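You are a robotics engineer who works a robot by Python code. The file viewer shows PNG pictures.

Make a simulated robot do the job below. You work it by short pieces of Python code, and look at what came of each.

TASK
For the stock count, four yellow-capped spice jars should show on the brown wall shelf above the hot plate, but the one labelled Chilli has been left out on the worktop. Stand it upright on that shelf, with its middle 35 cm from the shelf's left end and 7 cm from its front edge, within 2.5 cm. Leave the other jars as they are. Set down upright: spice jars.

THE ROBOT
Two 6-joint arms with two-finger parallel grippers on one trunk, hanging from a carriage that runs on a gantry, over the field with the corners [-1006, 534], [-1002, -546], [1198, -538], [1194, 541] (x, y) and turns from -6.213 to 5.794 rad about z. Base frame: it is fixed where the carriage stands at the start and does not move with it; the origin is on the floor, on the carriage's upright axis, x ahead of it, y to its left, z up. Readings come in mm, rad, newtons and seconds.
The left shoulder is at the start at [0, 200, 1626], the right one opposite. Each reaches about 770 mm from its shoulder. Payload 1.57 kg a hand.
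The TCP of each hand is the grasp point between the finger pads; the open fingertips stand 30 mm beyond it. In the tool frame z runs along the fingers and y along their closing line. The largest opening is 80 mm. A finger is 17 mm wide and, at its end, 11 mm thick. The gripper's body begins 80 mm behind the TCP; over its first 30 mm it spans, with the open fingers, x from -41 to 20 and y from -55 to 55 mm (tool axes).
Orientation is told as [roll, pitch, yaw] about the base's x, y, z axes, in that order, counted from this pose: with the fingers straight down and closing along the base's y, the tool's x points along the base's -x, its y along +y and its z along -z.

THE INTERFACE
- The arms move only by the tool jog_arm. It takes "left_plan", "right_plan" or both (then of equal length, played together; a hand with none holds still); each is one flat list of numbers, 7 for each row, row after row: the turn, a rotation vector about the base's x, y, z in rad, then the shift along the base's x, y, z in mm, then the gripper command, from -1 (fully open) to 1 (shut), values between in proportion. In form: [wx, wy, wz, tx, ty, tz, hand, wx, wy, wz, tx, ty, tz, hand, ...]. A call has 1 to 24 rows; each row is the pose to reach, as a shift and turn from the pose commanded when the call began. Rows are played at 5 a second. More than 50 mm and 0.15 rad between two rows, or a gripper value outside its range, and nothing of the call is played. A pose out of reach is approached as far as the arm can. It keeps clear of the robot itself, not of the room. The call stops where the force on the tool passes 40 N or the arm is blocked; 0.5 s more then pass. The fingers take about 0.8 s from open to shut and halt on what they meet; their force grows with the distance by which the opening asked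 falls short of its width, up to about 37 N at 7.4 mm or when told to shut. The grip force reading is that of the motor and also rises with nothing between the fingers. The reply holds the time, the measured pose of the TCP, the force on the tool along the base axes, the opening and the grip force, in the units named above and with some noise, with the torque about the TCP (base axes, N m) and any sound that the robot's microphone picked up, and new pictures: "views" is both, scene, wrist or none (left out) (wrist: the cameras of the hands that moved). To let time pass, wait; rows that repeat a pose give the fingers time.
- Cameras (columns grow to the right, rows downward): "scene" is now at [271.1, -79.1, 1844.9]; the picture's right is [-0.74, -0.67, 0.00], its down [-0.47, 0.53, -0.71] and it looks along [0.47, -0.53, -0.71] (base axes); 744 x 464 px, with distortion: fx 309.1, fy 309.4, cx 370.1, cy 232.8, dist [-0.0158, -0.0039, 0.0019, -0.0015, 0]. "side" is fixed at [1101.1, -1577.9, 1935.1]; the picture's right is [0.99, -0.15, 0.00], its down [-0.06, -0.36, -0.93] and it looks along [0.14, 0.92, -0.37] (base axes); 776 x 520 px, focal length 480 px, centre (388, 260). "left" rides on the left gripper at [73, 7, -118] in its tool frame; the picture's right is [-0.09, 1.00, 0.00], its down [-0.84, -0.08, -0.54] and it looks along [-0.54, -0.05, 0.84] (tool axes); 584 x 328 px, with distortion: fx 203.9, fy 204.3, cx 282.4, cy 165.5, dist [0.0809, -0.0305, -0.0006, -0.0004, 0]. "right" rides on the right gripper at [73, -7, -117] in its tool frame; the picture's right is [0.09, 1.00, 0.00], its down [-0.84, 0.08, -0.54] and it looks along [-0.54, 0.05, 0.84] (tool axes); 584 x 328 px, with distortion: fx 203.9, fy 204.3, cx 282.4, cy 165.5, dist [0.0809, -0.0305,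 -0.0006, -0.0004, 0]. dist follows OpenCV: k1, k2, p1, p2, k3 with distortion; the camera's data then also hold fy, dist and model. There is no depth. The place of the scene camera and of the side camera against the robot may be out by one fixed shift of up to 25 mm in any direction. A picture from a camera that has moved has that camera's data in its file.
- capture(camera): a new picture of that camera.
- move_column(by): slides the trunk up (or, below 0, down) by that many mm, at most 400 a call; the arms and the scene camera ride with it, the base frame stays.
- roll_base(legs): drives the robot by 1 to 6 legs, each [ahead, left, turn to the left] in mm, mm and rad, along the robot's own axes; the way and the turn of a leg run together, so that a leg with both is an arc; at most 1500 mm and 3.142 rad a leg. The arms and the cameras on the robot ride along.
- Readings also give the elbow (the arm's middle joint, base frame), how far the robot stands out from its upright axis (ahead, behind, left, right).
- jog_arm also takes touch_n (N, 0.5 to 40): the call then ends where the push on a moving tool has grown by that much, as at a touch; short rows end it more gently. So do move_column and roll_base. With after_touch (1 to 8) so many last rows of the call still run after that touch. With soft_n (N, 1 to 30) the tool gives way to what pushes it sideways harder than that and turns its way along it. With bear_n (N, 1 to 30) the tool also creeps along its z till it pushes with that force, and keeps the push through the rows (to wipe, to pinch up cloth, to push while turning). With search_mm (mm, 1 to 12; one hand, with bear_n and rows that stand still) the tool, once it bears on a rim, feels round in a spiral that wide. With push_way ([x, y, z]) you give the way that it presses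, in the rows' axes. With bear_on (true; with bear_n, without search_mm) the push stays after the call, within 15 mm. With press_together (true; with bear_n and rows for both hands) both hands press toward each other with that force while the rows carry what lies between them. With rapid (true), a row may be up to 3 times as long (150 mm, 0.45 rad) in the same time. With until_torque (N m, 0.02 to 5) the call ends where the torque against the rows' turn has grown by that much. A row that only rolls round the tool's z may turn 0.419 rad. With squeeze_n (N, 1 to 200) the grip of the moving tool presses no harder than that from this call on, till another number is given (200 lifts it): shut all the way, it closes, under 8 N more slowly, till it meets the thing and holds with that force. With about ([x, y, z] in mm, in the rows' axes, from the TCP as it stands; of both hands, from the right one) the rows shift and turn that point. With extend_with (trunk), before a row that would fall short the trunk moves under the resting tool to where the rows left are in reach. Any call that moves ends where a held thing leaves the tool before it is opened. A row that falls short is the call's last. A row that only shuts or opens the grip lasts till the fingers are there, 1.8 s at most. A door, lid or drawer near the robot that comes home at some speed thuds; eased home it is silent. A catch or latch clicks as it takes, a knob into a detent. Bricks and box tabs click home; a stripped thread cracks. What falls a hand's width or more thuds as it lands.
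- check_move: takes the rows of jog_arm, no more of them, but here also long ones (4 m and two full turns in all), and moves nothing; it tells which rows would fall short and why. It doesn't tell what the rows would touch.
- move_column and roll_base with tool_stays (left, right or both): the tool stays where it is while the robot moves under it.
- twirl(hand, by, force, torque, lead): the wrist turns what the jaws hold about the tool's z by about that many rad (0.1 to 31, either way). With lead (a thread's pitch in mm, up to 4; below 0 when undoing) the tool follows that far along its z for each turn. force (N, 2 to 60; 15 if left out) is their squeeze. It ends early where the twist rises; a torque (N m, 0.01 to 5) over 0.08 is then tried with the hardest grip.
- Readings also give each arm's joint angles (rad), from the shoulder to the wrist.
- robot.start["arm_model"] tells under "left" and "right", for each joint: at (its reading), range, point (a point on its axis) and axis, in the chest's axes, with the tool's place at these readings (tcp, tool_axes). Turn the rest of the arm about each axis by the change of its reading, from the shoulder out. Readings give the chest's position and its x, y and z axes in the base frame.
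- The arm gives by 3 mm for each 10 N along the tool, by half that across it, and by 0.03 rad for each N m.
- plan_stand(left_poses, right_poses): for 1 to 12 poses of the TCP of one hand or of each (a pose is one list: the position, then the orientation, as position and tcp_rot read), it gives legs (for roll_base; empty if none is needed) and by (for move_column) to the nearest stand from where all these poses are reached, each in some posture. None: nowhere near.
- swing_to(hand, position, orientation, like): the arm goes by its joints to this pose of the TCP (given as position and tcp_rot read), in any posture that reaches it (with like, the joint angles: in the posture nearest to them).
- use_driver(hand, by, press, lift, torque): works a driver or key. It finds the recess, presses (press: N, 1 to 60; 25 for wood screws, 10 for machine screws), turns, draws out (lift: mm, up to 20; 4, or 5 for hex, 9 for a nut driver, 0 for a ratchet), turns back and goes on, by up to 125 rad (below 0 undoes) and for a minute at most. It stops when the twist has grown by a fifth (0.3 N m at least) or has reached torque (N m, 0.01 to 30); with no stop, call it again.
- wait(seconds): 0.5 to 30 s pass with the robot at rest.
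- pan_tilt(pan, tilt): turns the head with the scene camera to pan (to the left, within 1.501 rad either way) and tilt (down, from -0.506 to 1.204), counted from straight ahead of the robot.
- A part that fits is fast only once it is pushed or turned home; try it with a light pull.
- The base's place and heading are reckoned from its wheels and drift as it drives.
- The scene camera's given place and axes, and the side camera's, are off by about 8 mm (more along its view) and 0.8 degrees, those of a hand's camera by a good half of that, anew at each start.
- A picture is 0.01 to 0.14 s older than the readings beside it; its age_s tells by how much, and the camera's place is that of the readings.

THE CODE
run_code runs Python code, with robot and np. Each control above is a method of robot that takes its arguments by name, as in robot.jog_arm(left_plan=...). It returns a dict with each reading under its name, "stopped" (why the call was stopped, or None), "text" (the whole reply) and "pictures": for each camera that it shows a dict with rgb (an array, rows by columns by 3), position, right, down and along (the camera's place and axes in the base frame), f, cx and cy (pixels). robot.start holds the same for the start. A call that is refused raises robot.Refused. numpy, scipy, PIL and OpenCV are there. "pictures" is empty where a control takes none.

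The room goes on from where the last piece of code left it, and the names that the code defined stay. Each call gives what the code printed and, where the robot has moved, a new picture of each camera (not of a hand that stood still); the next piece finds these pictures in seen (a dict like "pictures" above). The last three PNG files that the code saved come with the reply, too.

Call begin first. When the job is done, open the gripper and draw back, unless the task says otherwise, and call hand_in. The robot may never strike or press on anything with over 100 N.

Request:
begin()

```text
The code runs in /workdir/runs/start0.
clock: 0.0
left_position: [229.0, 199.4, 998.2]
left_tcp_rot: [0.0, -0.502, 0.001]
left_contact_force: [0.9, 0.0, 0.4]
left_ft_torque: [-0.03, -0.01, 0.01]
left_grip_width: 79.8
left_grip_force: 0.0
left_joint angles: [0.0, -0.358, 0.0, 1.473, 0.0, -0.614, 0.0]
left_elbow: [-74.3, 199.5, 1331.1]
right_position: [349.2, -296.1, 999.5]
right_tcp_rot: [0.0, -0.001, -0.001]
right_contact_force: [-0.6, 0.1, 0.6]
right_ft_torque: [0.01, -0.01, 0.03]
right_grip_width: 80.0
right_grip_force: 0.0
right_joint angles: [0.271, 0.56, 0.0, 0.4, 0.0, -0.96, -0.271]
right_elbow: [184.3, -250.0, 1386.4]
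trunk travel left (down, up): [-625.0, 11.0]
robot x, y, heading: [2.0, -0.7, 0.0]
stands out: [395.0, 135.0, 263.0, 352.0]
chest position: [-0.3, -0.1, 1626.2]
chest axes: [[1.0, 0.0, 0.0], [0.0, 1.0, 0.0], [0.0, 0.0, 1.0]]
head pan, tilt: [-0.84, 0.785]
at 0 s; pictures: scene, right, left, side
```

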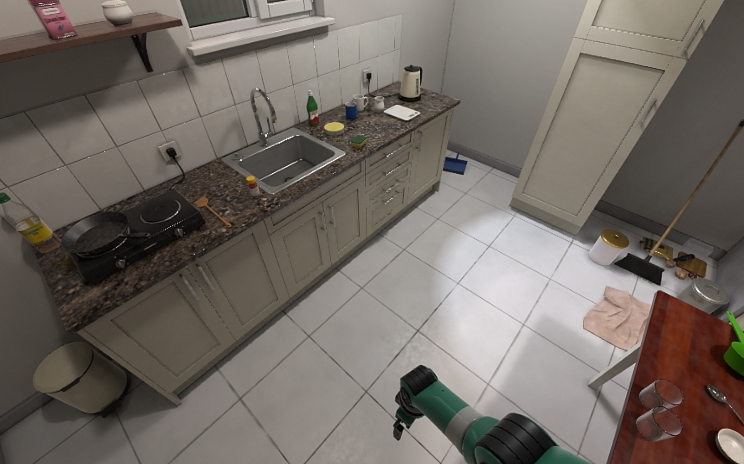

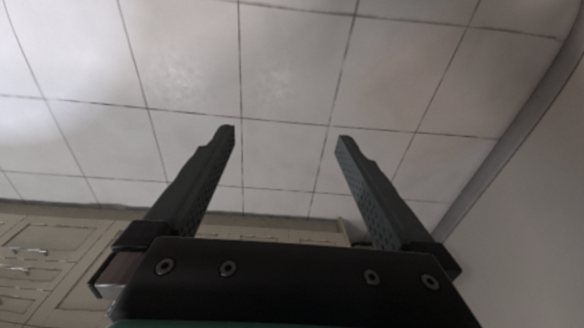

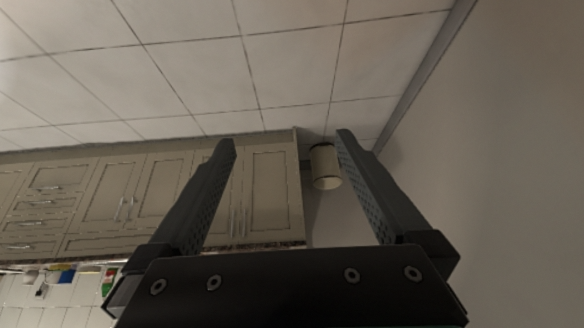

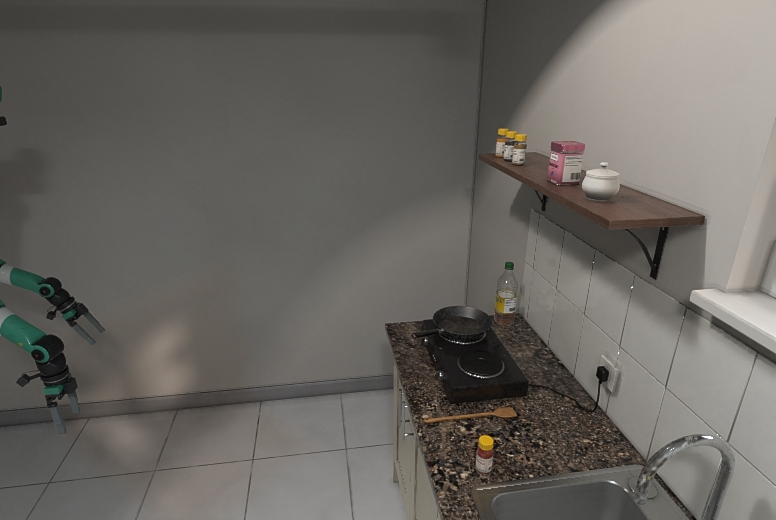

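```python
import json
from PIL import Image
s=robot.start
print(s.keys())
for k,v in s.items():
    if k!='pictures': print(k, v)
for k,p in s['pictures'].items():
    print(k,{a:(b if a!='rgb' else b.shape) for a,b in p.items()})
Image.fromarray(s['pictures']['side']['rgb']).resize((1552,1040),Image.LANCZOS).save('side2.png')
Image.fromarray(s['pictures']['scene']['rgb']).resize((1488,928),Image.LANCZOS).save('scene2.png')
```

```text
dict_keys(['stopped', 'text', 'clock', 'left_position', 'left_tcp_rot', 'left_contact_force', 'left_ft_torque', 'left_grip_width', 'left_grip_force', 'left_joint angles', 'left_elbow', 'right_position', 'right_tcp_rot', 'right_contact_force', 'right_ft_torque', 'right_grip_width', 'right_grip_force', 'right_joint angles', 'right_elbow', 'trunk travel left (down, up)', 'robot x, y, heading', 'stands out', 'chest position', 'chest axes', 'head pan, tilt', 'pictures', 'arm_model'])
stopped None
text clock: 0.0
left_position: [229.0, 199.4, 998.2]
left_tcp_rot: [0.0, -0.502, 0.001]
left_contact_force: [0.9, 0.0, 0.4]
left_ft_torque: [-0.03, -0.01, 0.01]
left_grip_width: 79.8
left_grip_force: 0.0
left_joint angles: [0.0, -0.358, 0.0, 1.473, 0.0, -0.614, 0.0]
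left_elbow: [-74.3, 199.5, 1331.1]
right_position: [349.2, -296.1, 999.5]
right_tcp_rot: [0.0, -0.001, -0.001]
right_contact_force: [-0.6, 0.1, 0.6]
right_ft_torque: [0.01, -0.01, 0.03]
right_grip_width: 80.0
right_grip_force: 0.0
right_joint angles: [0.271, 0.56, 0.0, 0.4, 0.0, -0.96, -0.271]
right_elbow: [184.3, -250.0, 1386.4]
trunk travel left (down, up): [-625.0, 11.0]
robot x, y, heading: [2.0, -0.7, 0.0]
stands out: [395.0, 135.0, 263.0, 352.0]
chest position: [-0.3, -0.1, 1626.2]
chest axes: [[1.0, 0.0, 0.0], [0.0, 1.0, 0.0], [0.0, 0.0, 1.0]]
head pan, tilt: [-0.84, 0.785]
clock 0.0
left_position [229.0, 199.4, 998.2]
left_tcp_rot [0.0, -0.502, 0.001]
left_contact_force [0.9, 0.0, 0.4]
left_ft_torque [-0.03, -0.01, 0.01]
left_grip_width 79.8
left_grip_force 0.0
left_joint angles [0.0, -0.358, 0.0, 1.473, 0.0, -0.614, 0.0]
left_elbow [-74.3, 199.5, 1331.1]
right_position [349.2, -296.1, 999.5]
right_tcp_rot [0.0, -0.001, -0.001]
right_contact_force [-0.6, 0.1, 0.6]
right_ft_torque [0.01, -0.01, 0.03]
right_grip_width 80.0
right_grip_force 0.0
right_joint angles [0.271, 0.56, 0.0, 0.4, 0.0, -0.96, -0.271]
right_elbow [184.3, -250.0, 1386.4]
trunk travel left (down, up) [-625.0, 11.0]
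robot x, y, heading [2.0, -0.7, 0.0]
stands out [395.0, 135.0, 263.0, 352.0]
chest position [-0.3, -0.1, 1626.2]
chest axes [[1.0, 0.0, 0.0], [0.0, 1.0, 0.0], [0.0, 0.0, 1.0]]
head pan, tilt [-0.84, 0.785]
arm_model {'left': {'at': [0.0, -0.35849, 0.0, 1.47306, 0.0, -0.61453, 0.0], 'range': [[-1.8675, 1.8675], [-1.15192, 2.16421], [0.0, 0.0], [0.03491, 2.56563], [-2.86234, 2.86234], [-0.95993, 2.00713], [-3.00197, 3.00197]], 'point': [[0.0, 199.6, 95.2], [0.0, 199.6, 0.0], [-31.9, 199.6, -85.1], [-75.0, 199.6, -295.3], [-22.2, 199.6, -358.5], [121.3, 199.6, -428.9], [154.9, 199.6, -490.4]], 'axis': [[0.0, 0.0, 1.0], [0.0, -1.0, 0.0], [0.0, 0.0, 0.0], [0.0, -1.0, 0.0], [-0.8977, 0.0, 0.4406], [0.0, -1.0, 0.0], [-0.4795, 0.0, 0.8776]], 'slides': [False, False, False, False, False, False, False], 'tcp': [229.2, 199.6, -626.4], 'tool_axes': [[-0.8776, 0.0001, -0.4795], [0.0001, 1.0, 0.0001], [0.4795, 0.0, -0.8776]]}, 'right': {'at': [0.27088, 0.56025, 0.0, 0.39985, -0.00017, -0.95993, -0.27105], 'range': [[-1.8675, 1.8675], [-1.15192, 2.16421], [0.0, 0.0], [0.03491, 2.56563], [-2.86234, 2.86234], [-0.95993, 2.00713], [-3.00197, 3.00197]], 'point': [[0.0, -199.6, 95.2], [0.0, -199.6, 0.0], [46.5, -212.5, -77.0], [182.4, -250.2, -238.8], [223.3, -261.6, -309.3], [349.5, -296.6, -401.0], [349.5, -296.7, -471.0]], 'axis': [[0.0, 0.0, -1.0], [-0.2676, -0.9635, 0.0], [0.0, 0.0, 0.0], [-0.2676, -0.9635, 0.0], [0.7893, -0.2193, -0.5735], [-0.2676, -0.9635, 0.0001], [0.0001, -0.0001, -1.0]], 'slides': [False, False, False, False, False, False, False], 'tcp': [349.5, -296.7, -626.0], 'tool_axes': [[-1.0, -0.0001, -0.0001], [-0.0001, 1.0, -0.0001], [0.0001, -0.0001, -1.0]]}}
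scene {'position': array([ 271.1,  -79.1, 1844.9]), 'right': array([-0.7439, -0.6683,  0.    ]), 'down': array([-0.4728,  0.5263, -0.7068]), 'along': array([ 0.4723, -0.5258, -0.7074]), 'f': 309.1, 'cx': 370.1, 'cy': 232.8, 'fy': 309.4, 'dist': array([-0.0158, -0.0039,  0.0019, -0.0015,  0.    ]), 'model': 'radial', 'age_s': 0.028, 'rgb': (464, 744, 3)}
right {'position': array([ 276.7, -302.2, 1117.2]), 'right': array([-9.180e-02,  9.957e-01,  1.000e-04]), 'down': array([0.8366, 0.077 , 0.5422]), 'along': array([ 0.54  ,  0.0498, -0.8402]), 'f': 203.9, 'cx': 282.4, 'cy': 165.5, 'fy': 204.3, 'dist': array([ 0.0809, -0.0305, -0.0006, -0.0004,  0.    ]), 'model': 'radial', 'age_s': 0.04, 'rgb': (328, 584, 3)}
left {'position': array([ 108.2,  206.2, 1068.9]), 'right': array([0.0811, 0.9956, 0.045 ]), 'down': array([ 0.4735, -0.0783,  0.8774]), 'along': array([ 0.8771, -0.0499, -0.4778]), 'f': 203.9, 'cx': 282.4, 'cy': 165.5, 'fy': 204.3, 'dist': array([ 0.0809, -0.0305, -0.0006, -0.0004,  0.    ]), 'model': 'radial', 'age_s': 0.029, 'rgb': (328, 584, 3)}
side {'position': array([ 1101.1, -1577.9,  1935.1]), 'right': array([ 0.9883, -0.1525,  0.    ]), 'down': array([-0.0563, -0.3646, -0.9295]), 'along': array([ 0.1418,  0.9186, -0.3689]), 'f': 480.0, 'cx': 388.0, 'cy': 260.0, 'age_s': 0.044, 'rgb': (520, 776, 3)}
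at 0 s; pictures: side2.png, scene2.png
```

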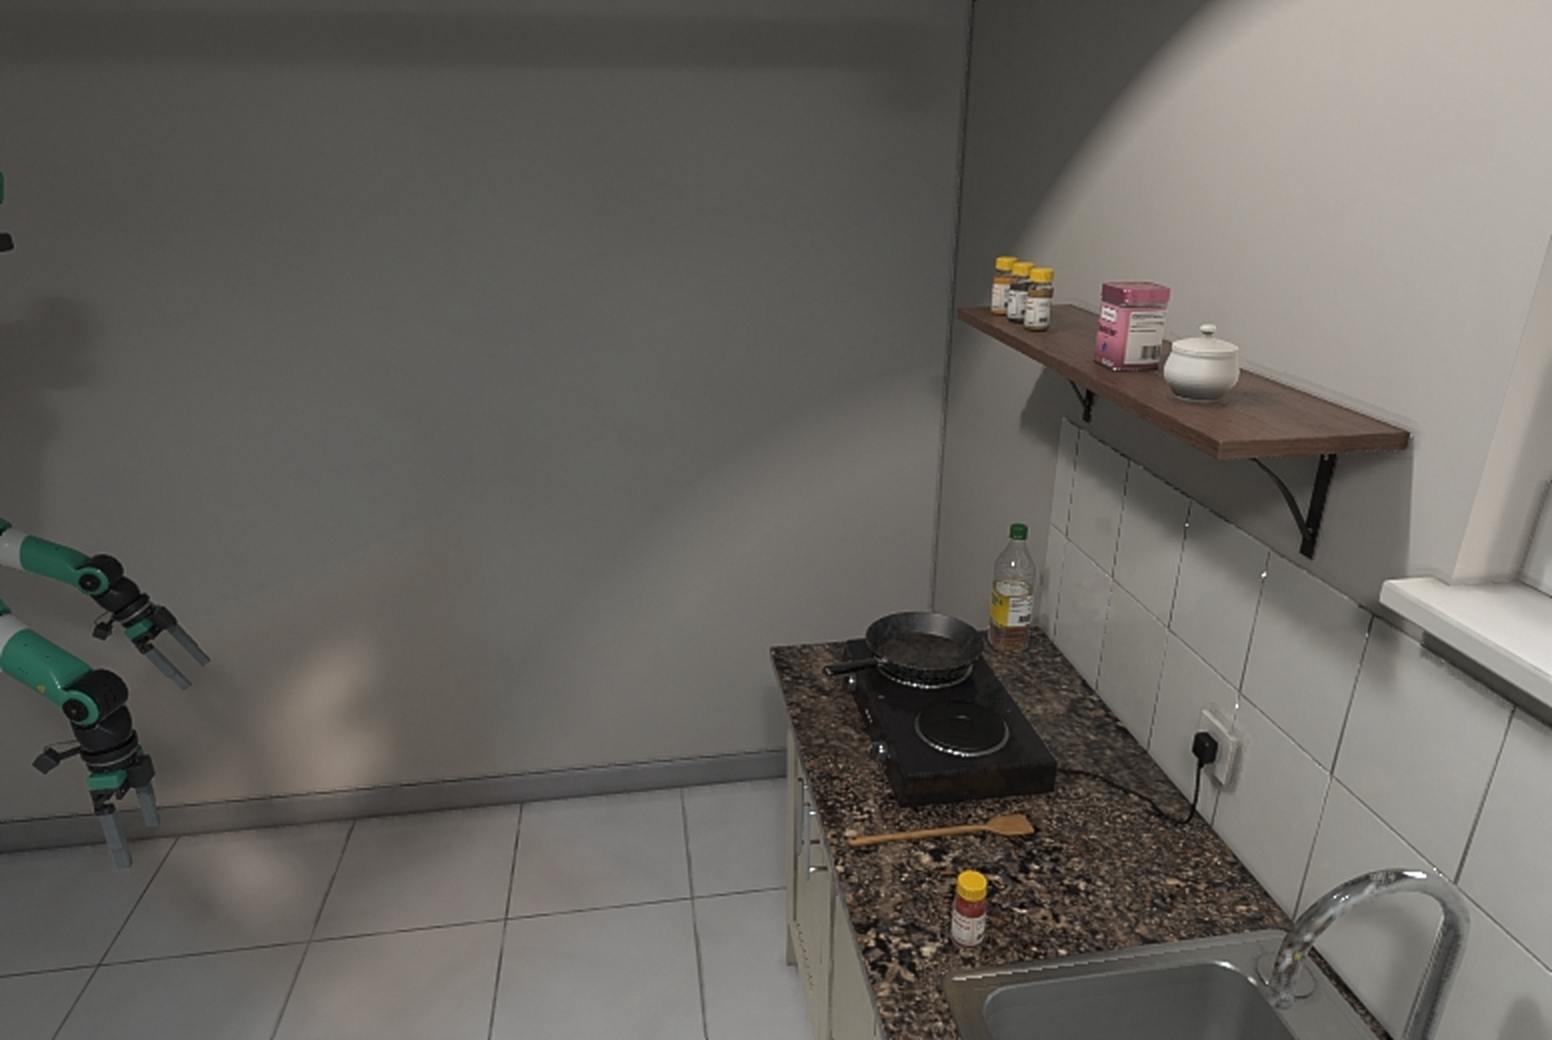

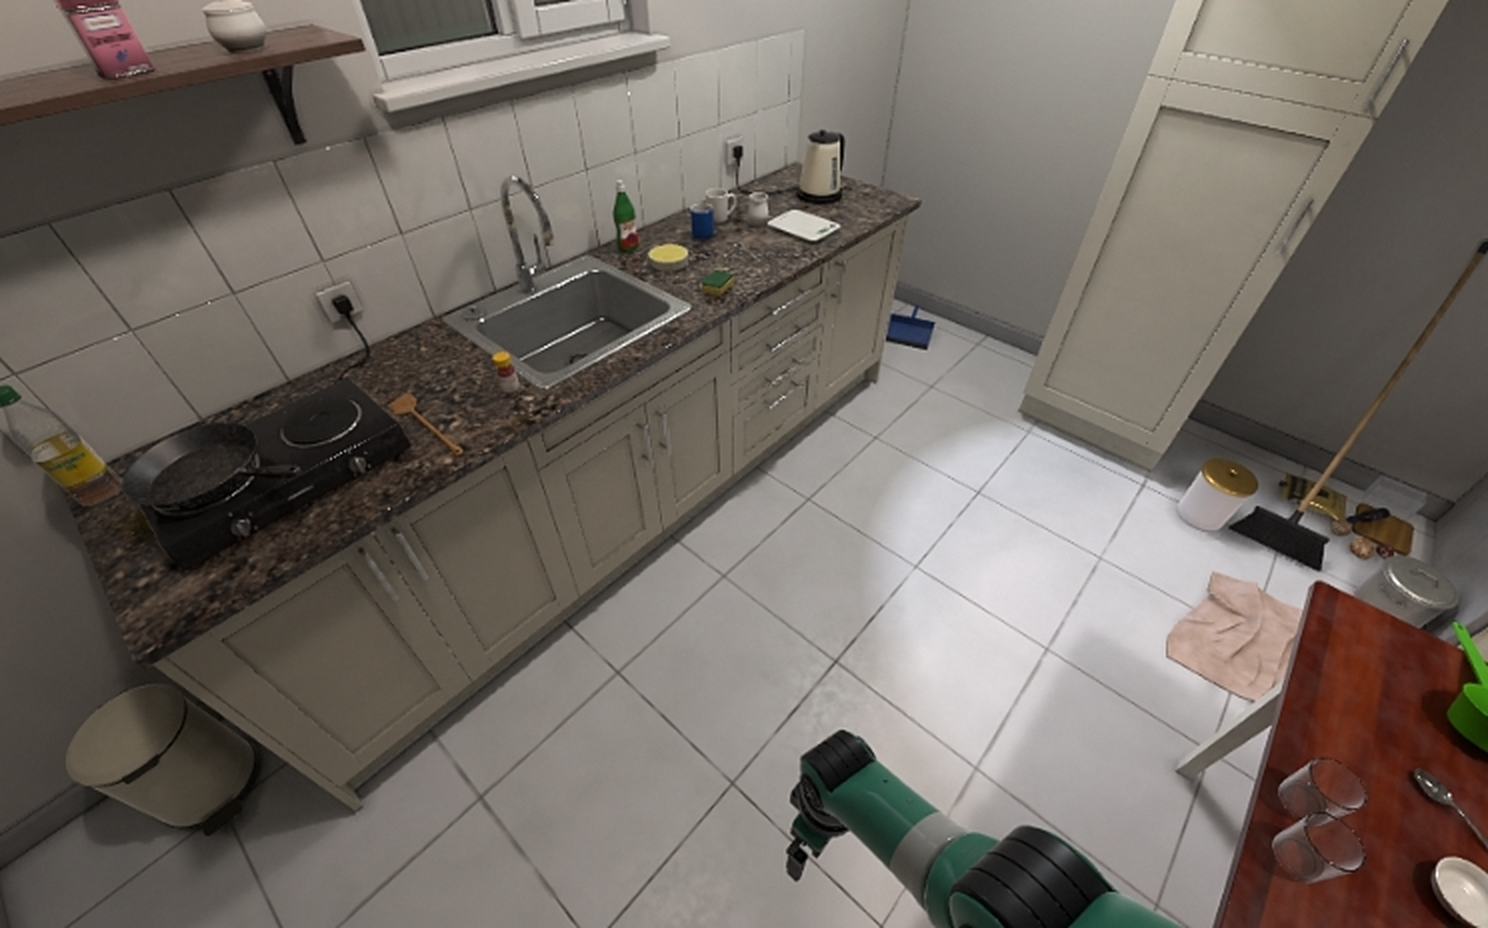

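```python
import cv2
from scipy.spatial.transform import Rotation as Rot
np.set_printoptions(precision=3,suppress=True)
def Kd(p):
    K=np.array([[p['f'],0,p['cx']],[0,p.get('fy',p['f']),p['cy']],[0,0,1.]])
    d=np.array(p.get('dist',np.zeros(5)),float)
    return K,d
def Rm(p): return np.array([p['right'],p['down'],p['along']],float)
def ray(p,u,v):
    K,d=Kd(p)
    x=cv2.undistortPointsIter(np.array([[[u,v]]],float),K,d,None,None,(3,100,1e-9))[0,0]
    r=Rm(p).T@np.array([x[0],x[1],1.]); return np.array(p['position'],float), r/np.linalg.norm(r)
def proj(p,X):
    K,d=Kd(p)
    X=np.atleast_2d(np.array(X,float))
    c=(X-np.array(p['position']))@Rm(p).T
    return cv2.projectPoints(c,np.zeros(3),np.zeros(3),K,d)[0][:,0,:]
def tri(*obs):
    A=np.zeros((3,3));b=np.zeros(3);rs=[]
    for p,u,v in obs:
        o,r=ray(p,u,v);M=np.eye(3)-np.outer(r,r);A+=M;b+=M@o;rs.append((o,M))
    X=np.linalg.solve(A,b)
    return X,[round(float(np.linalg.norm(M@(X-o))),1) for o,M in rs]
def onplane(p,u,v,ax,val):
    o,r=ray(p,u,v);return o+r*(val-o[ax])/r[ax]
def crop(p,x0,y0,x1,y1,s,name,grid=True,step=10,gain=1.0):
    from PIL import ImageDraw
    a=p['rgb'] if isinstance(p,dict) else p
    a=a[y0:y1,x0:x1]
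    if gain!=1: a=(255*(a/255.)**(1/gain)).astype(np.uint8)
    im=Image.fromarray(a).resize((a.shape[1]*s,a.shape[0]*s),Image.BICUBIC)
    d=ImageDraw.Draw(im)
    if grid:
        for x in range((x0+step-1)//step*step,x1,step):
            X=(x-x0+.5)*s; d.line([X,0,X,8],fill=(0,255,255)); d.text((X+2,8),str(x),fill=(0,255,255))
        for y in range((y0+step-1)//step*step,y1,step):
            Y=(y-y0+.5)*s; d.line([0,Y,8,Y],fill=(0,255,255)); d.text((10,Y-5),str(y),fill=(0,255,255))
    im.save(name)
def show(r):
    for k in r:
        if k not in('pictures','text','arm_model','chest axes'): print(k,r[k])
P0=robot.start['pictures']
print('jar cap',tri((P0['side'],486,439),(P0['scene'],250.5,178)))
print('jar base',tri((P0['side'],484,469),(P0['scene'],255,193)))
print('shelf FR',tri((P0['side'],609,221.5),(P0['scene'],181,19)))
print('counter FL',tri((P0['side'],385.5,324),(P0['scene'],68,329)))
r=robot.pan_tilt(pan=0.0,tilt=0.3)
P1=r['pictures']['scene']
print(r['text'])
```

```text
jar cap (array([1514.981, -603.943,  998.439]), [9.0, 9.0])
jar base (array([1518.617, -606.842,  901.141]), [3.7, 3.7])
shelf FR (array([1745.078, -636.71 , 1610.663]), [8.6, 8.6])
counter FL (array([1365.032,  235.052,  899.84 ]), [9.7, 9.7])
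clock: 1.6
left_position: [229.0, 199.4, 998.2]
left_tcp_rot: [0.0, -0.502, 0.001]
left_contact_force: [-0.4, -0.5, 0.0]
left_ft_torque: [0.0, -0.01, -0.01]
left_grip_width: 79.8
left_grip_force: 0.1
left_joint angles: [0.0, -0.358, 0.0, 1.473, 0.0, -0.614, 0.0]
left_elbow: [-74.3, 199.5, 1331.1]
right_position: [349.2, -296.1, 999.5]
right_tcp_rot: [0.0, -0.001, -0.001]
right_contact_force: [-0.4, -0.6, 0.1]
right_ft_torque: [-0.02, -0.02, 0.02]
right_grip_width: 80.0
right_grip_force: 0.1
right_joint angles: [0.271, 0.56, 0.0, 0.4, 0.0, -0.96, -0.271]
right_elbow: [184.3, -250.0, 1386.4]
trunk travel left (down, up): [-625.0, 11.0]
robot x, y, heading: [2.0, -0.7, 0.0]
stands out: [395.0, 135.0, 263.0, 352.0]
chest position: [-0.3, -0.1, 1626.2]
chest axes: [[1.0, 0.0, 0.0], [0.0, 1.0, 0.0], [0.0, 0.0, 1.0]]
head pan, tilt: [0.002, 0.3]
at 2 s; pictures: scene, side
```

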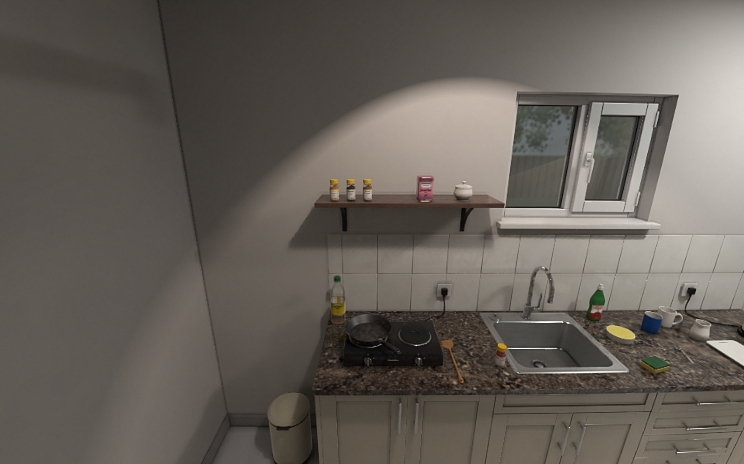

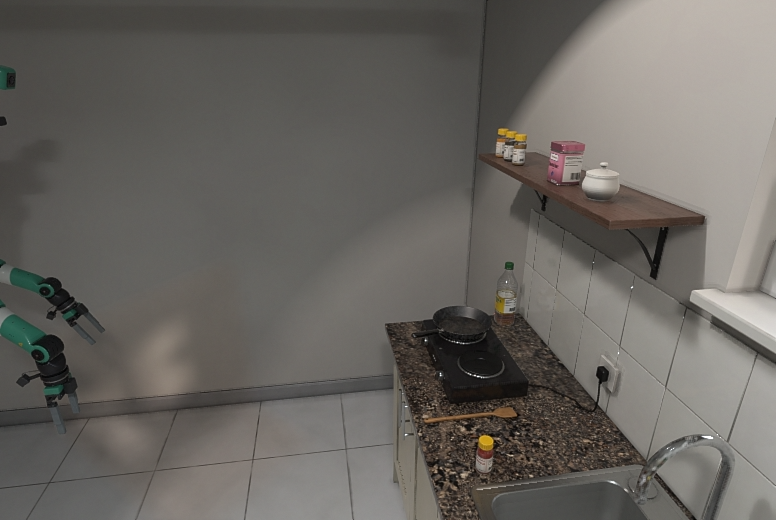

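```python
print({k:v for k,v in P1.items() if k!='rgb'})
crop(P1,305,165,515,235,7,'a.png')
crop(P0['side'],470,115,720,245,6,'b.png')
crop(P0['side'],450,420,520,490,10,'c.png')
```

```text
{'position': array([ 327.3,    0.2, 1902.9]), 'right': array([ 0.001, -1.   ,  0.   ]), 'down': array([-0.295, -0.   , -0.956]), 'along': array([ 0.956,  0.001, -0.295]), 'f': 309.1, 'cx': 370.1, 'cy': 232.8, 'fy': 309.4, 'dist': array([-0.016, -0.004,  0.002, -0.002,  0.   ]), 'model': 'radial', 'age_s': 0.05}
at 2 s; pictures: a.png, b.png, c.png
```

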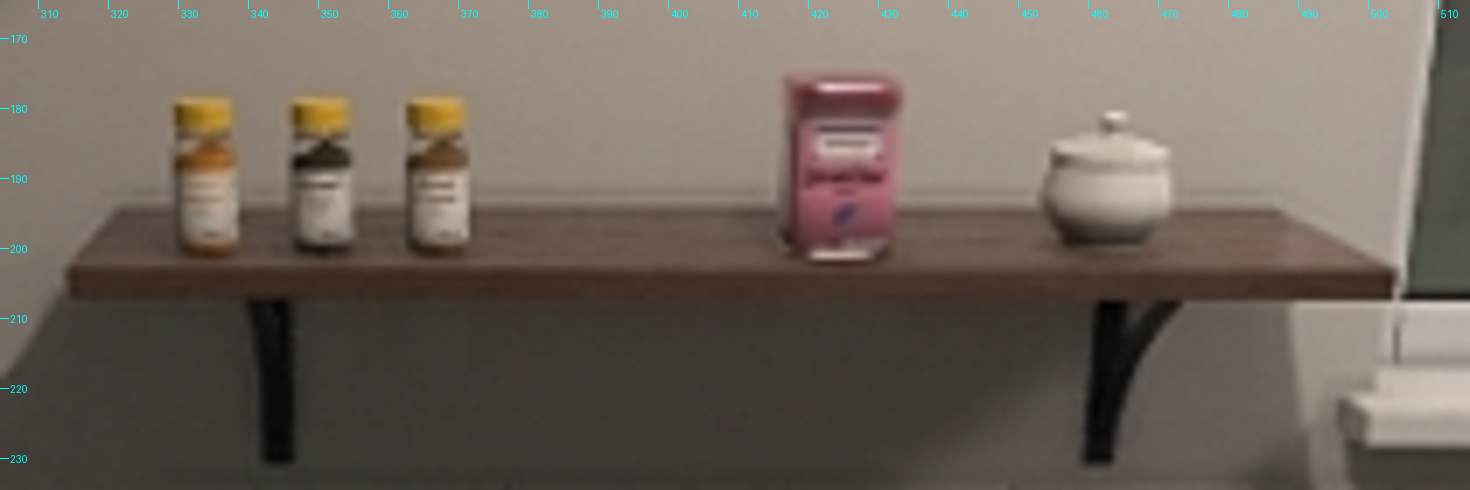

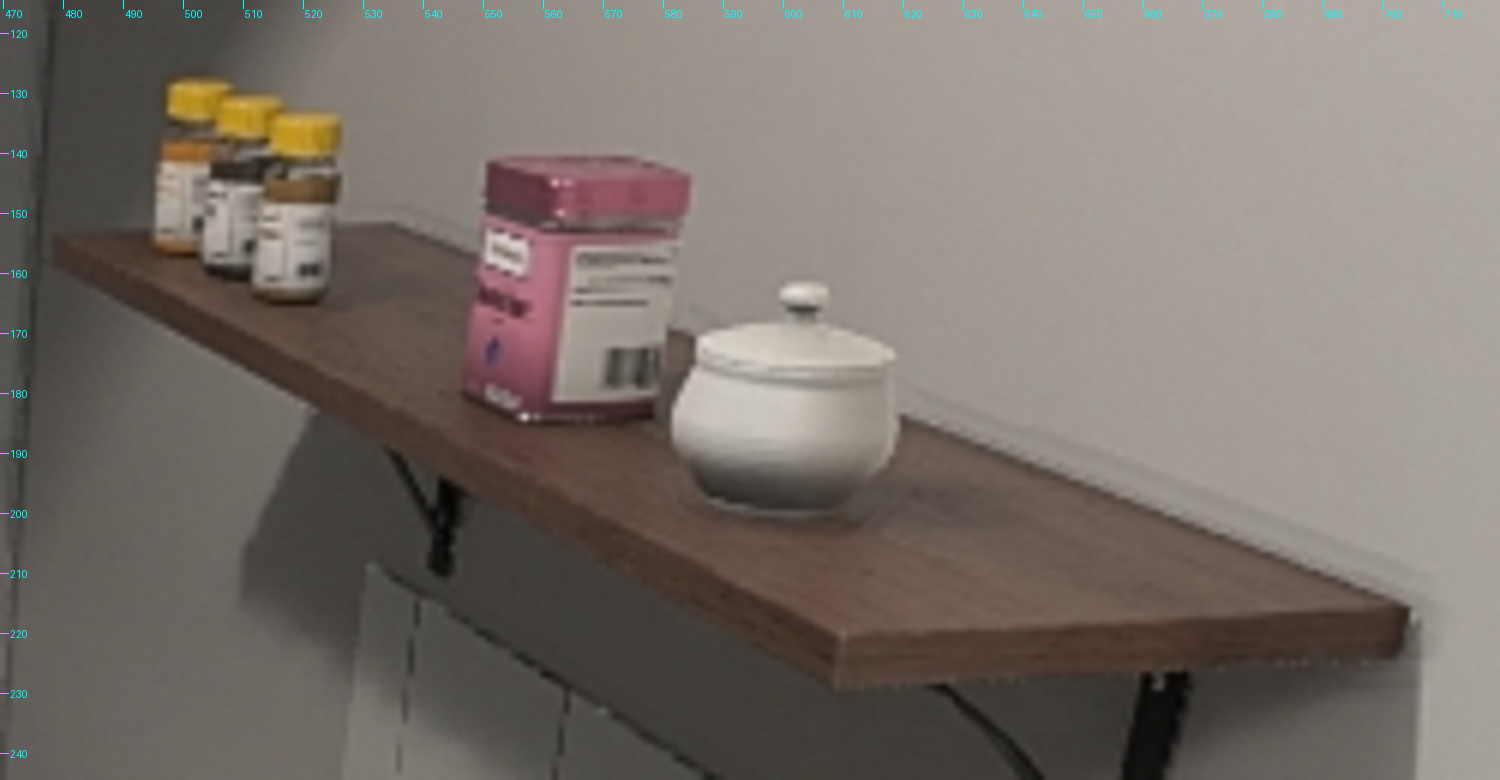

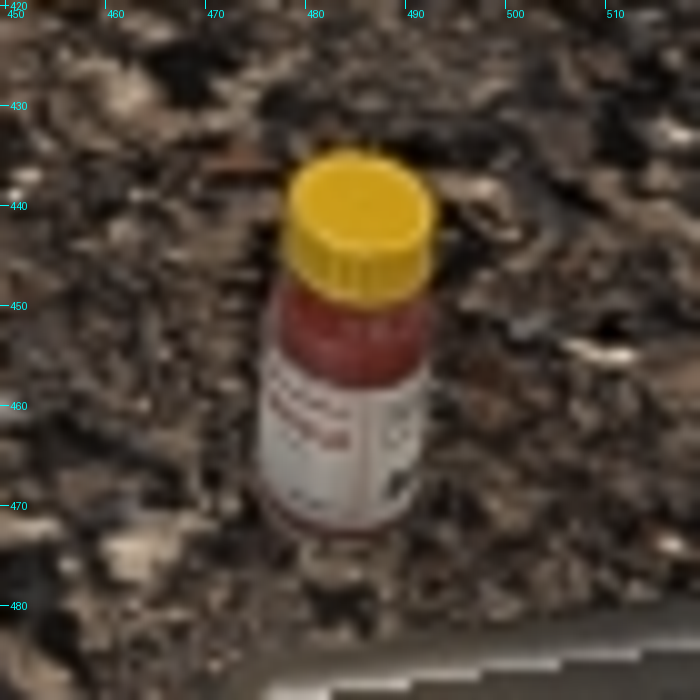

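```python
S=P0['side']
pts={'FL':((314.2,202.7),(478.2,153.7)),'FR':((503.7,203),(609,220.2)),'BL':((321.5,194.4),(535,151.5)),'BR':((487,194.6),(704,215.3)),
'cap1':((333.7,179.2),(502.7,128.7)),'cap2':((350.3,179.2),(511,131.5)),'cap3':((366.8,179.2),(520.5,134.5)),'knob':((463.7,181.5),(603.5,163))}
for k,(a,b) in pts.items(): print(k,tri((P1,*a),(S,*b)))
crop(P1,480,330,520,375,14,'a.png')
```

```text
FL (array([1744.919,  263.171, 1618.92 ]), [7.0, 7.0])
FR (array([1752.239, -625.759, 1614.559]), [4.3, 4.3])
BL (array([1983.092,  265.57 , 1618.504]), [9.9, 9.9])
BR (array([1986.381, -631.398, 1614.842]), [6.6, 6.6])
cap1 (array([1802.702,  175.358, 1721.897]), [8.5, 8.5])
cap2 (array([1803.199,   96.647, 1721.328]), [8.0, 8.0])
cap3 (array([1805.577,   18.382, 1720.689]), [7.7, 7.7])
knob (array([1828.512, -450.936, 1707.083]), [7.1, 7.1])
at 2 s; pictures: a.png
```

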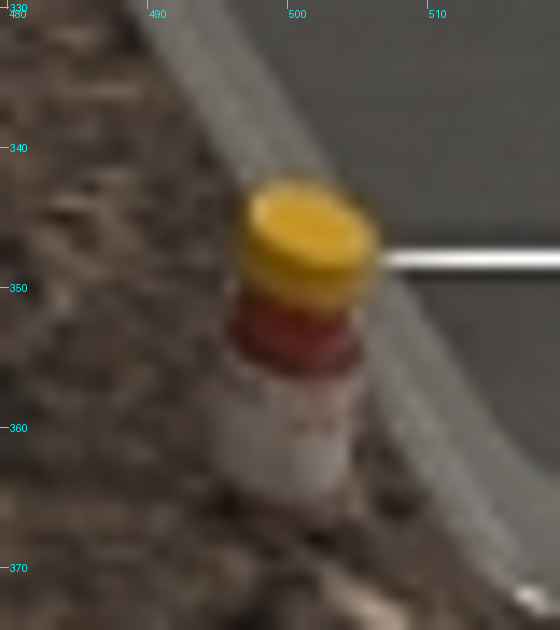

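```python
from scipy.optimize import least_squares
AM=robot.start['arm_model']
def fk(h,q,links=False):
    m=AM[h];R=np.eye(3);t=np.zeros(3);P=[]
    for i in range(7):
        a=np.array(m['axis'][i],float);p=np.array(m['point'][i],float)
        P.append(R@p+t)
        if np.linalg.norm(a)<.5: continue
        Ri=Rot.from_rotvec(a/np.linalg.norm(a)*(q[i]-m['at'][i])).as_matrix()
        t=R@(p-Ri@p)+t;R=R@Ri
    X=R@np.array(m['tcp'])+t;T=R@np.array(m['tool_axes']).T
    return (X,T,np.array(P)) if links else (X,T)
R0=np.diag([-1.,1,-1])
def rpy2R(r): return Rot.from_euler('xyz',r).as_matrix()@R0
def R2rpy(R): return Rot.from_matrix(R@R0.T).as_euler('xyz')
print(fk('left',AM['left']['at'])); print(rpy2R([0,-.502,0]))
```

```text
(array([ 229.2,  199.6, -626.4]), array([[-0.878,  0.   ,  0.479],
       [ 0.   ,  1.   ,  0.   ],
       [-0.479,  0.   , -0.878]]))
[[-0.877  0.     0.481]
 [ 0.     1.     0.   ]
 [-0.481  0.    -0.877]]
at 2 s; pictures: none, as the robot has not moved
```

```python
idx=[0,1,3,4,5,6]
def ik(h,X,T,q0):
    rg=np.array(AM[h]['range'])[idx]
    def f(v):
        q=np.zeros(7);q[idx]=v;x,t=fk(h,q)
        return np.r_[x-X,200*Rot.from_matrix(t@T.T).as_rotvec()]
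    v0=np.clip(np.array(q0)[idx],rg[:,0]+1e-4,rg[:,1]-1e-4)
    s=least_squares(f,v0,bounds=(rg[:,0],rg[:,1]),max_nfev=60)
    q=np.zeros(7);q[idx]=s.x
    return q,np.linalg.norm(s.fun)
def ikall(h,X,T,n=10):
    rg=np.array(AM[h]['range']);out=[];rs=np.random.RandomState(0)
    for i in range(n):
        q,e=ik(h,X,T,rs.uniform(rg[:,0],rg[:,1]))
        if e<1 and not any(np.abs(q-o).max()<.05 for o in out): out.append(q)
    return out
def toolR(yaw,down,camup):
    z=np.array([np.cos(yaw)*np.cos(down),np.sin(yaw)*np.cos(down),-np.sin(down)])
    y=np.array([-np.sin(yaw),np.cos(yaw),0.])*(-1 if camup else 1)
    return np.array([np.cross(y,z),y,z]).T
import time
t=time.time()
for camup in (0,1):
  for down in (0,.2,.35):
    for yaw,dy in ((0,0),(0,150),(0,-150)):
      for dx in (650,):
        sols=ikall('right',np.array([dx,-200+dy,45.]),toolR(yaw,down,camup),6)
        print(camup,down,yaw,dy,dx,sols)
print(time.time()-t)
```

```text
0 0 0 0 650 []
0 0 0 150 650 [array([-0.339,  1.055,  0.   ,  1.426, -0.419, -0.954,  0.252])]
0 0 0 -150 650 [array([ 0.34 ,  1.056,  0.   ,  1.425,  0.421, -0.954, -0.254]), array([ 0.34 ,  1.056,  0.   ,  1.424, -2.72 ,  0.953,  2.887])]
0 0.2 0 0 650 []
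0 0.2 0 150 650 []
0 0.2 0 -150 650 [array([ 0.337,  1.182,  0.   ,  1.349, -2.786,  1.195,  2.936])]
0 0.35 0 0 650 []
0 0.35 0 150 650 []
0 0.35 0 -150 650 [array([ 0.33 ,  1.295,  0.   ,  1.23 , -2.823,  1.334,  2.947])]
1 0 0 0 650 []
1 0 0 150 650 [array([-0.338,  1.055,  0.   ,  1.426,  2.722,  0.954,  0.252]), array([-0.339,  1.055,  0.   ,  1.426, -0.419, -0.954, -2.889])]
1 0 0 -150 650 [array([ 0.34 ,  1.056,  0.   ,  1.424, -2.72 ,  0.953, -0.254]), array([ 0.34 ,  1.056,  0.   ,  1.425,  0.421, -0.953,  2.888])]
1 0.2 0 0 650 []
1 0.2 0 150 650 [array([-0.335,  1.181,  0.   ,  1.351,  2.788,  1.195,  0.203])]
1 0.2 0 -150 650 [array([ 0.337,  1.182,  0.   ,  1.349, -2.786,  1.195, -0.205])]
1 0.35 0 0 650 []
1 0.35 0 150 650 [array([-0.329,  1.294,  0.   ,  1.232,  2.824,  1.335,  0.193])]
1 0.35 0 -150 650 [array([ 0.33 ,  1.295,  0.   ,  1.23 , -2.823,  1.335, -0.194])]
5.376821994781494
at 2 s; pictures: none, as the robot has not moved
```

```python
print('wall',onplane(S,260,402,2,0),onplane(P1,229,426,2,0))
print('jar',tri((P1,501.7,345.7),(S,485.3,439.7)))
qs=np.array([-0.4,1.0,0,1.4,-2.7,1.2,-0.2])
for name,X,T in [('place',[668,0,35.],toolR(0,.3,1)),('preplace',[560,0,70.],toolR(0,.3,1)),('place2',[700,0,35.],toolR(0,.3,1)),
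   ('pick',[615,-105,-200.],toolR(0,.3,1)),('pick y',[615,-105,-200.],toolR(0.4,.3,1)),('prepick y',[520,-145,-170.],toolR(0.4,.3,1)),('pick hi',[560,-105,-300.],toolR(0.4,.3,1)),('carry',[540,0,-100.],toolR(0,.3,1))]:
    q,e=ik('left',np.array(X),T,qs); print(name,q,round(e,1),'elbow',fk('left',q,True)[2][3],'wrist',fk('left',q,True)[2][5])
for q in ([0,-.6,0,1.5,0,-.9,0],[0,-.8,0,1.7,0,-.9,0]):
    X,T,Pp=fk('right',q,True);print(X,R2rpy(T),Pp[3],Pp[5])
```

```text
wall [685.148 980.904   0.   ] [1963.692  978.124    0.   ]
jar (array([1518.55 , -598.868,  998.936]), [1.9, 1.9])
place [-0.181  1.298  0.     1.052 -2.862  1.068 -0.082] 86.8 elbow [295.765 145.613 -49.352] wrist [483.407 111.355  92.08 ]
preplace [-0.187  1.181  0.     1.724 -2.862  1.642  0.076] 96.3 elbow [287.665 145.029 -84.25 ] wrist [373.755 128.689 136.449]
place2 [-0.215  1.731  0.     0.035 -2.862  0.484 -0.185] 71.8 elbow [286.827 136.828  81.346] wrist [518.457  86.128  94.121]
pick [-0.391  0.827  0.     0.911 -2.862  0.355 -0.162] 104.0 elbow [ 226.842  106.056 -180.608] wrist [ 446.295   15.551 -174.63 ]
pick y [-0.717  1.267  0.     0.148 -1.303 -0.96  -1.553] 32.5 elbow [225.283   3.084 -58.787] wrist [ 396.361 -146.185 -128.322]
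prepick y [-0.429  0.561  0.     1.507 -2.862  0.667 -0.005] 207.1 elbow [ 172.277  120.811 -238.621] wrist [ 374.667   28.242 -155.825]
pick hi [-0.779  1.116  0.     0.075 -1.411 -0.96  -1.29 ] 31.8 elbow [ 204.143   -1.762 -102.985] wrist [ 350.772 -146.434 -221.113]
carry [-0.198  0.635  0.     1.933 -2.862  1.28  -0.022] 96.4 elbow [ 202.478  159.071 -224.025] wrist [355.104 128.514 -44.698]
[  19.95  -199.596 -666.19 ] [ 0.  0. -0.] [-143.409 -199.539 -268.867] [  19.958 -199.534 -441.19 ]
[ -30.607 -199.594 -632.34 ] [ 0.  0. -0.] [-193.966 -199.537 -235.016] [ -30.599 -199.532 -407.34 ]
at 2 s; pictures: none, as the robot has not moved
```

```python
qs=np.array([-0.4,1.0,0,1.4,2.7,1.2,-0.2])
for name,X,T in [('place',[668,0,35.],toolR(0,.3,1)),('preplace',[560,0,70.],toolR(0,.3,1)),('place2',[700,0,35.],toolR(0,.3,1)),
   ('pick',[615,-105,-200.],toolR(0,.3,1)),('pick y',[580,-105,-200.],toolR(0.4,.3,1)),('prepick y',[490,-145,-170.],toolR(0.4,.3,1)),('pick hi',[560,-105,-300.],toolR(0.0,.3,1)),('carry',[540,0,-100.],toolR(0,.3,1)),('carry',[600,-50,-100.],toolR(0,.3,1))]:
    q,e=ik('left',np.array(X),T,qs); print(name,q,round(e,1),'elbow',fk('left',q,True)[2][3],'wrist',fk('left',q,True)[2][5])
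print(R2rpy(toolR(0,.3,1)))
```

```text
place [-0.415  1.338  0.     0.999  2.702  1.132  0.327] 0.0 elbow [276.705  77.667 -37.334] wrist [452.997  -0.004 101.5  ]
preplace [-0.525  1.205  0.     1.625  2.642  1.599  0.154] 0.0 elbow [255.137  51.974 -77.064] wrist [344.997  -0.004 136.5  ]
place2 [-0.39   1.501  0.     0.597  2.662  0.908  0.43 ] 0.0 elbow [281.518  83.731  12.22 ] wrist [484.997  -0.004 101.5  ]
pick [-0.651  0.95   0.     0.827  2.226  0.818  0.948] 0.0 elbow [ 211.471   38.547 -148.893] wrist [ 399.997 -105.003 -133.5  ]
pick y [-0.785  1.219  0.     0.251  1.862  1.128  1.552] 13.1 elbow [209.137  -9.566 -73.065] wrist [ 372.152 -172.565 -130.008]
prepick y [-0.973  1.067  0.     0.703  1.907  1.444  1.321] 0.0 elbow [ 158.431  -32.848 -117.025] wrist [ 291.97  -228.729 -103.499]
pick hi [-0.723  0.718  0.     0.879  2.032  0.784  1.215] 0.0 elbow [ 168.17    51.104 -206.143] wrist [ 344.997 -105.003 -233.499]
carry [-0.551  0.705  0.     1.84   2.604  1.356  0.306] 0.0 elbow [ 188.804   83.632 -209.121] wrist [324.997  -0.004 -33.5  ]
carry [-0.575  0.904  0.     1.376  2.533  1.142  0.472] 0.0 elbow [ 216.969   58.922 -161.125] wrist [384.997 -50.004 -33.5  ]
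[0.    1.271 3.142]
at 2 s; pictures: none, as the robot has not moved
```

```python
def brief(r):
    print('stopped',r['stopped'],'| clock',r.get('clock'))
    for k in ('left_position','left_tcp_rot','left_contact_force','left_ft_torque','left_grip_width','left_grip_force','left_joint angles','left_elbow','right_position','robot x, y, heading','chest position','stands out'):
        if k in r: print(' ',k,r[k])
    for l in r['text'].split('\n'):
        if not any(l.startswith(k) for k in r.keys()): print('  T:',l)
r=robot.swing_to(hand='right',position=[70,-230,990],orientation=[0,0,0],like=[0.1,-.5,0,1.45,0,-.9,0])
brief(r)
q,e=ik('left',np.array([560,0,-100.]),toolR(0,.3,1),qs);print(q)
r=robot.swing_to(hand='left',position=[560,0,1526],orientation=list(R2rpy(toolR(0,.3,1))),like=list(q))
brief(r)
```

```text
Traceback (most recent call last):
  File "code9", line 8, in <module>
    r=robot.swing_to(hand='right',position=[70,-230,990],orientation=[0,0,0],like=[0.1,-.5,0,1.45,0,-.9,0])
Refused: it found no way there; nothing moved
at 2 s; pictures: scene, side
```

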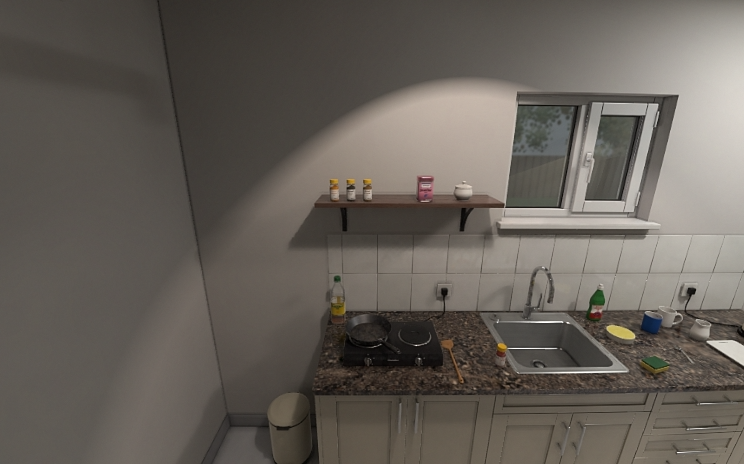

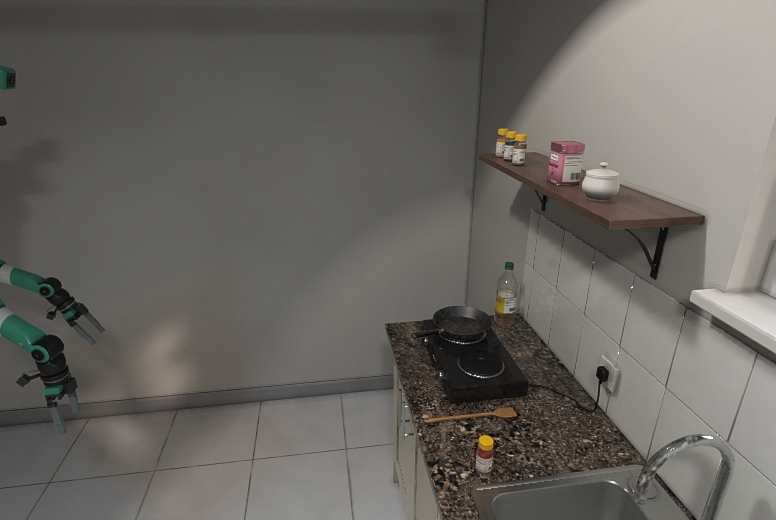

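```python
print(ik('right',np.array([70,-230,990-1626.]),rpy2R([0,0,0]),[0.1,-.5,0,1.45,0,-.9,0]))
qt=[0.0,-.6,0,1.55,0,-.8,0]
X,T=fk('right',qt);X=X+[0,0,1626.2];print(X,R2rpy(T))
try:
    r=robot.swing_to(hand='right',position=list(X),orientation=list(R2rpy(T)),like=qt)
    brief(r)
except robot.Refused as e: print('refused',e)
q,e=ik('left',np.array([560,0,-100.]),toolR(0,.3,1),qs);print(q)
try:
    r=robot.swing_to(hand='left',position=[560,0,1526],orientation=list(R2rpy(toolR(0,.3,1))),like=list(q))
    brief(r)
except robot.Refused as e: print('refused',e)
```

```text
(array([ 0.409, -0.564,  0.   ,  1.61 , -0.   , -0.96 , -0.409]), np.float64(19.691164144785663))
[  61.982 -199.599  970.915] [ 0.   -0.15 -0.  ]
stopped None | clock 4.1
  left_position [229.1, 199.3, 998.2]
  left_tcp_rot [0.0, -0.5, 0.001]
  left_contact_force [-0.9, 0.1, 0.7]
  left_ft_torque [0.0, 0.01, 0.02]
  left_grip_width 79.8
  left_grip_force 0.1
  left_joint angles [0.0, -0.358, 0.0, 1.473, 0.002, -0.614, -0.002]
  left_elbow [-74.3, 199.5, 1331.1]
  right_position [62.3, -200.5, 970.2]
  robot x, y, heading [2.0, -0.7, 0.0]
  chest position [-0.3, -0.1, 1626.2]
  stands out [313.0, 207.0, 263.0, 264.0]
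[-0.525  0.744  0.     1.748  2.622  1.302  0.32 ]
stopped None | clock 7.7
  left_position [559.7, 0.9, 1526.7]
  left_tcp_rot [-0.002, 1.273, 3.139]
  left_contact_force [0.4, -0.2, 0.5]
  left_ft_torque [-0.02, 0.01, -0.01]
  left_grip_width 79.8
  left_grip_force 0.0
  left_joint angles [-0.524, 0.742, 0.0, 1.749, 2.623, 1.299, 0.318]
  left_elbow [201.4, 85.3, 1424.0]
  right_position [62.3, -200.5, 970.1]
  robot x, y, heading [2.0, -0.7, 0.0]
  chest position [-0.3, -0.1, 1626.2]
  stands out [591.0, 206.0, 286.0, 264.0]
at 8 s; pictures: scene, right, left, side
```

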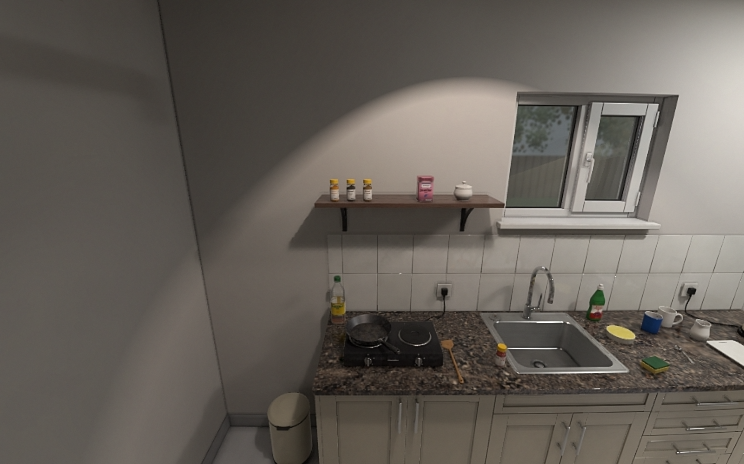

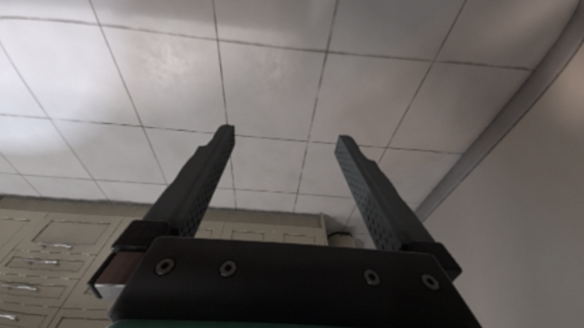

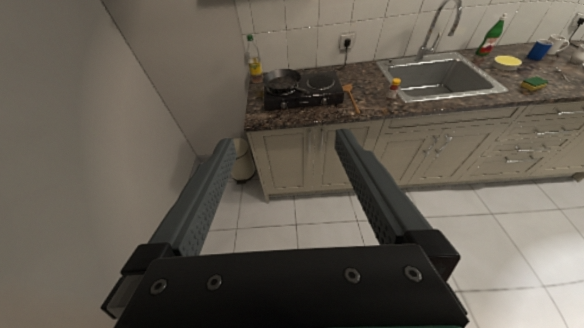

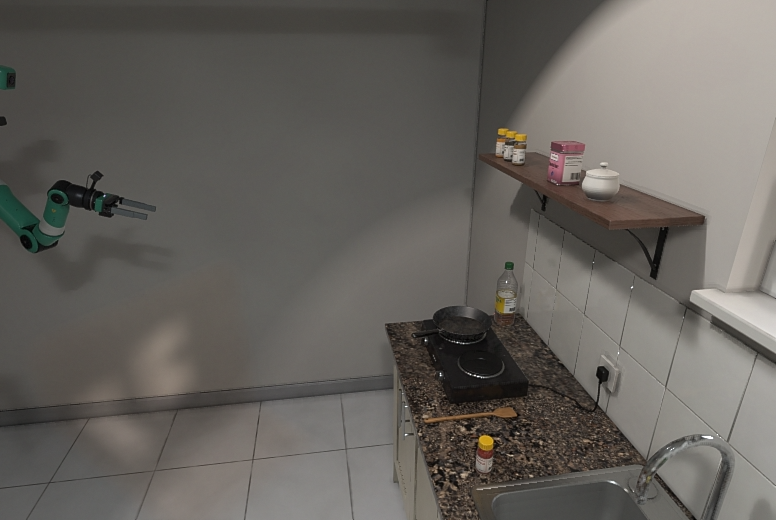

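```python
V={'s0':P1}
r=robot.roll_base(legs=[[500,-87,0]]);brief(r);V['s1']=r['pictures']['scene']
r=robot.roll_base(legs=[[420,0,0]]);brief(r)
r=robot.pan_tilt(pan=0,tilt=0.55);V['s2']=r['pictures']['scene']
print({k:v for k,v in V['s2'].items() if k!='rgb'})
crop(V['s2'],130,100,744,260,3,'a.png',step=20)
```

```text
stopped None | clock 10.8
  left_position [1079.5, -75.3, 1524.5]
  left_tcp_rot [-0.005, 1.275, -3.134]
  left_contact_force [0.0, -0.1, -0.4]
  left_ft_torque [0.02, -0.01, 0.0]
  left_grip_width 79.8
  left_grip_force 0.1
  left_joint angles [-0.524, 0.742, 0.0, 1.749, 2.623, 1.299, 0.318]
  left_elbow [716.8, 5.4, 1426.4]
  right_position [584.7, -282.2, 970.6]
  robot x, y, heading [520.0, -82.4, 0.021]
  chest position [519.1, -85.0, 1626.6]
  stands out [591.0, 207.0, 286.0, 265.0]
stopped None | clock 13.5
  left_position [1495.6, -62.3, 1527.0]
  left_tcp_rot [-0.007, 1.274, -3.126]
  left_contact_force [-0.5, -0.9, 0.2]
  left_ft_torque [0.0, -0.02, 0.0]
  left_grip_width 79.8
  left_grip_force 0.1
  left_joint angles [-0.524, 0.742, 0.0, 1.749, 2.623, 1.299, 0.318]
  left_elbow [1132.7, 9.9, 1423.3]
  right_position [1002.1, -274.2, 970.0]
  robot x, y, heading [936.4, -76.2, 0.025]
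  chest position [936.2, -76.4, 1626.3]
  stands out [591.0, 207.0, 286.0, 265.0]
{'position': array([1256.3,  -68.2, 1872. ]), 'right': array([ 0.025, -1.   ,  0.   ]), 'down': array([-0.521, -0.013, -0.854]), 'along': array([ 0.853,  0.021, -0.521]), 'f': 309.1, 'cx': 370.1, 'cy': 232.8, 'fy': 309.4, 'dist': array([-0.016, -0.004,  0.002, -0.002,  0.   ]), 'model': 'radial', 'age_s': 0.018}
at 15 s; pictures: scene, right, left, side, a.png
```

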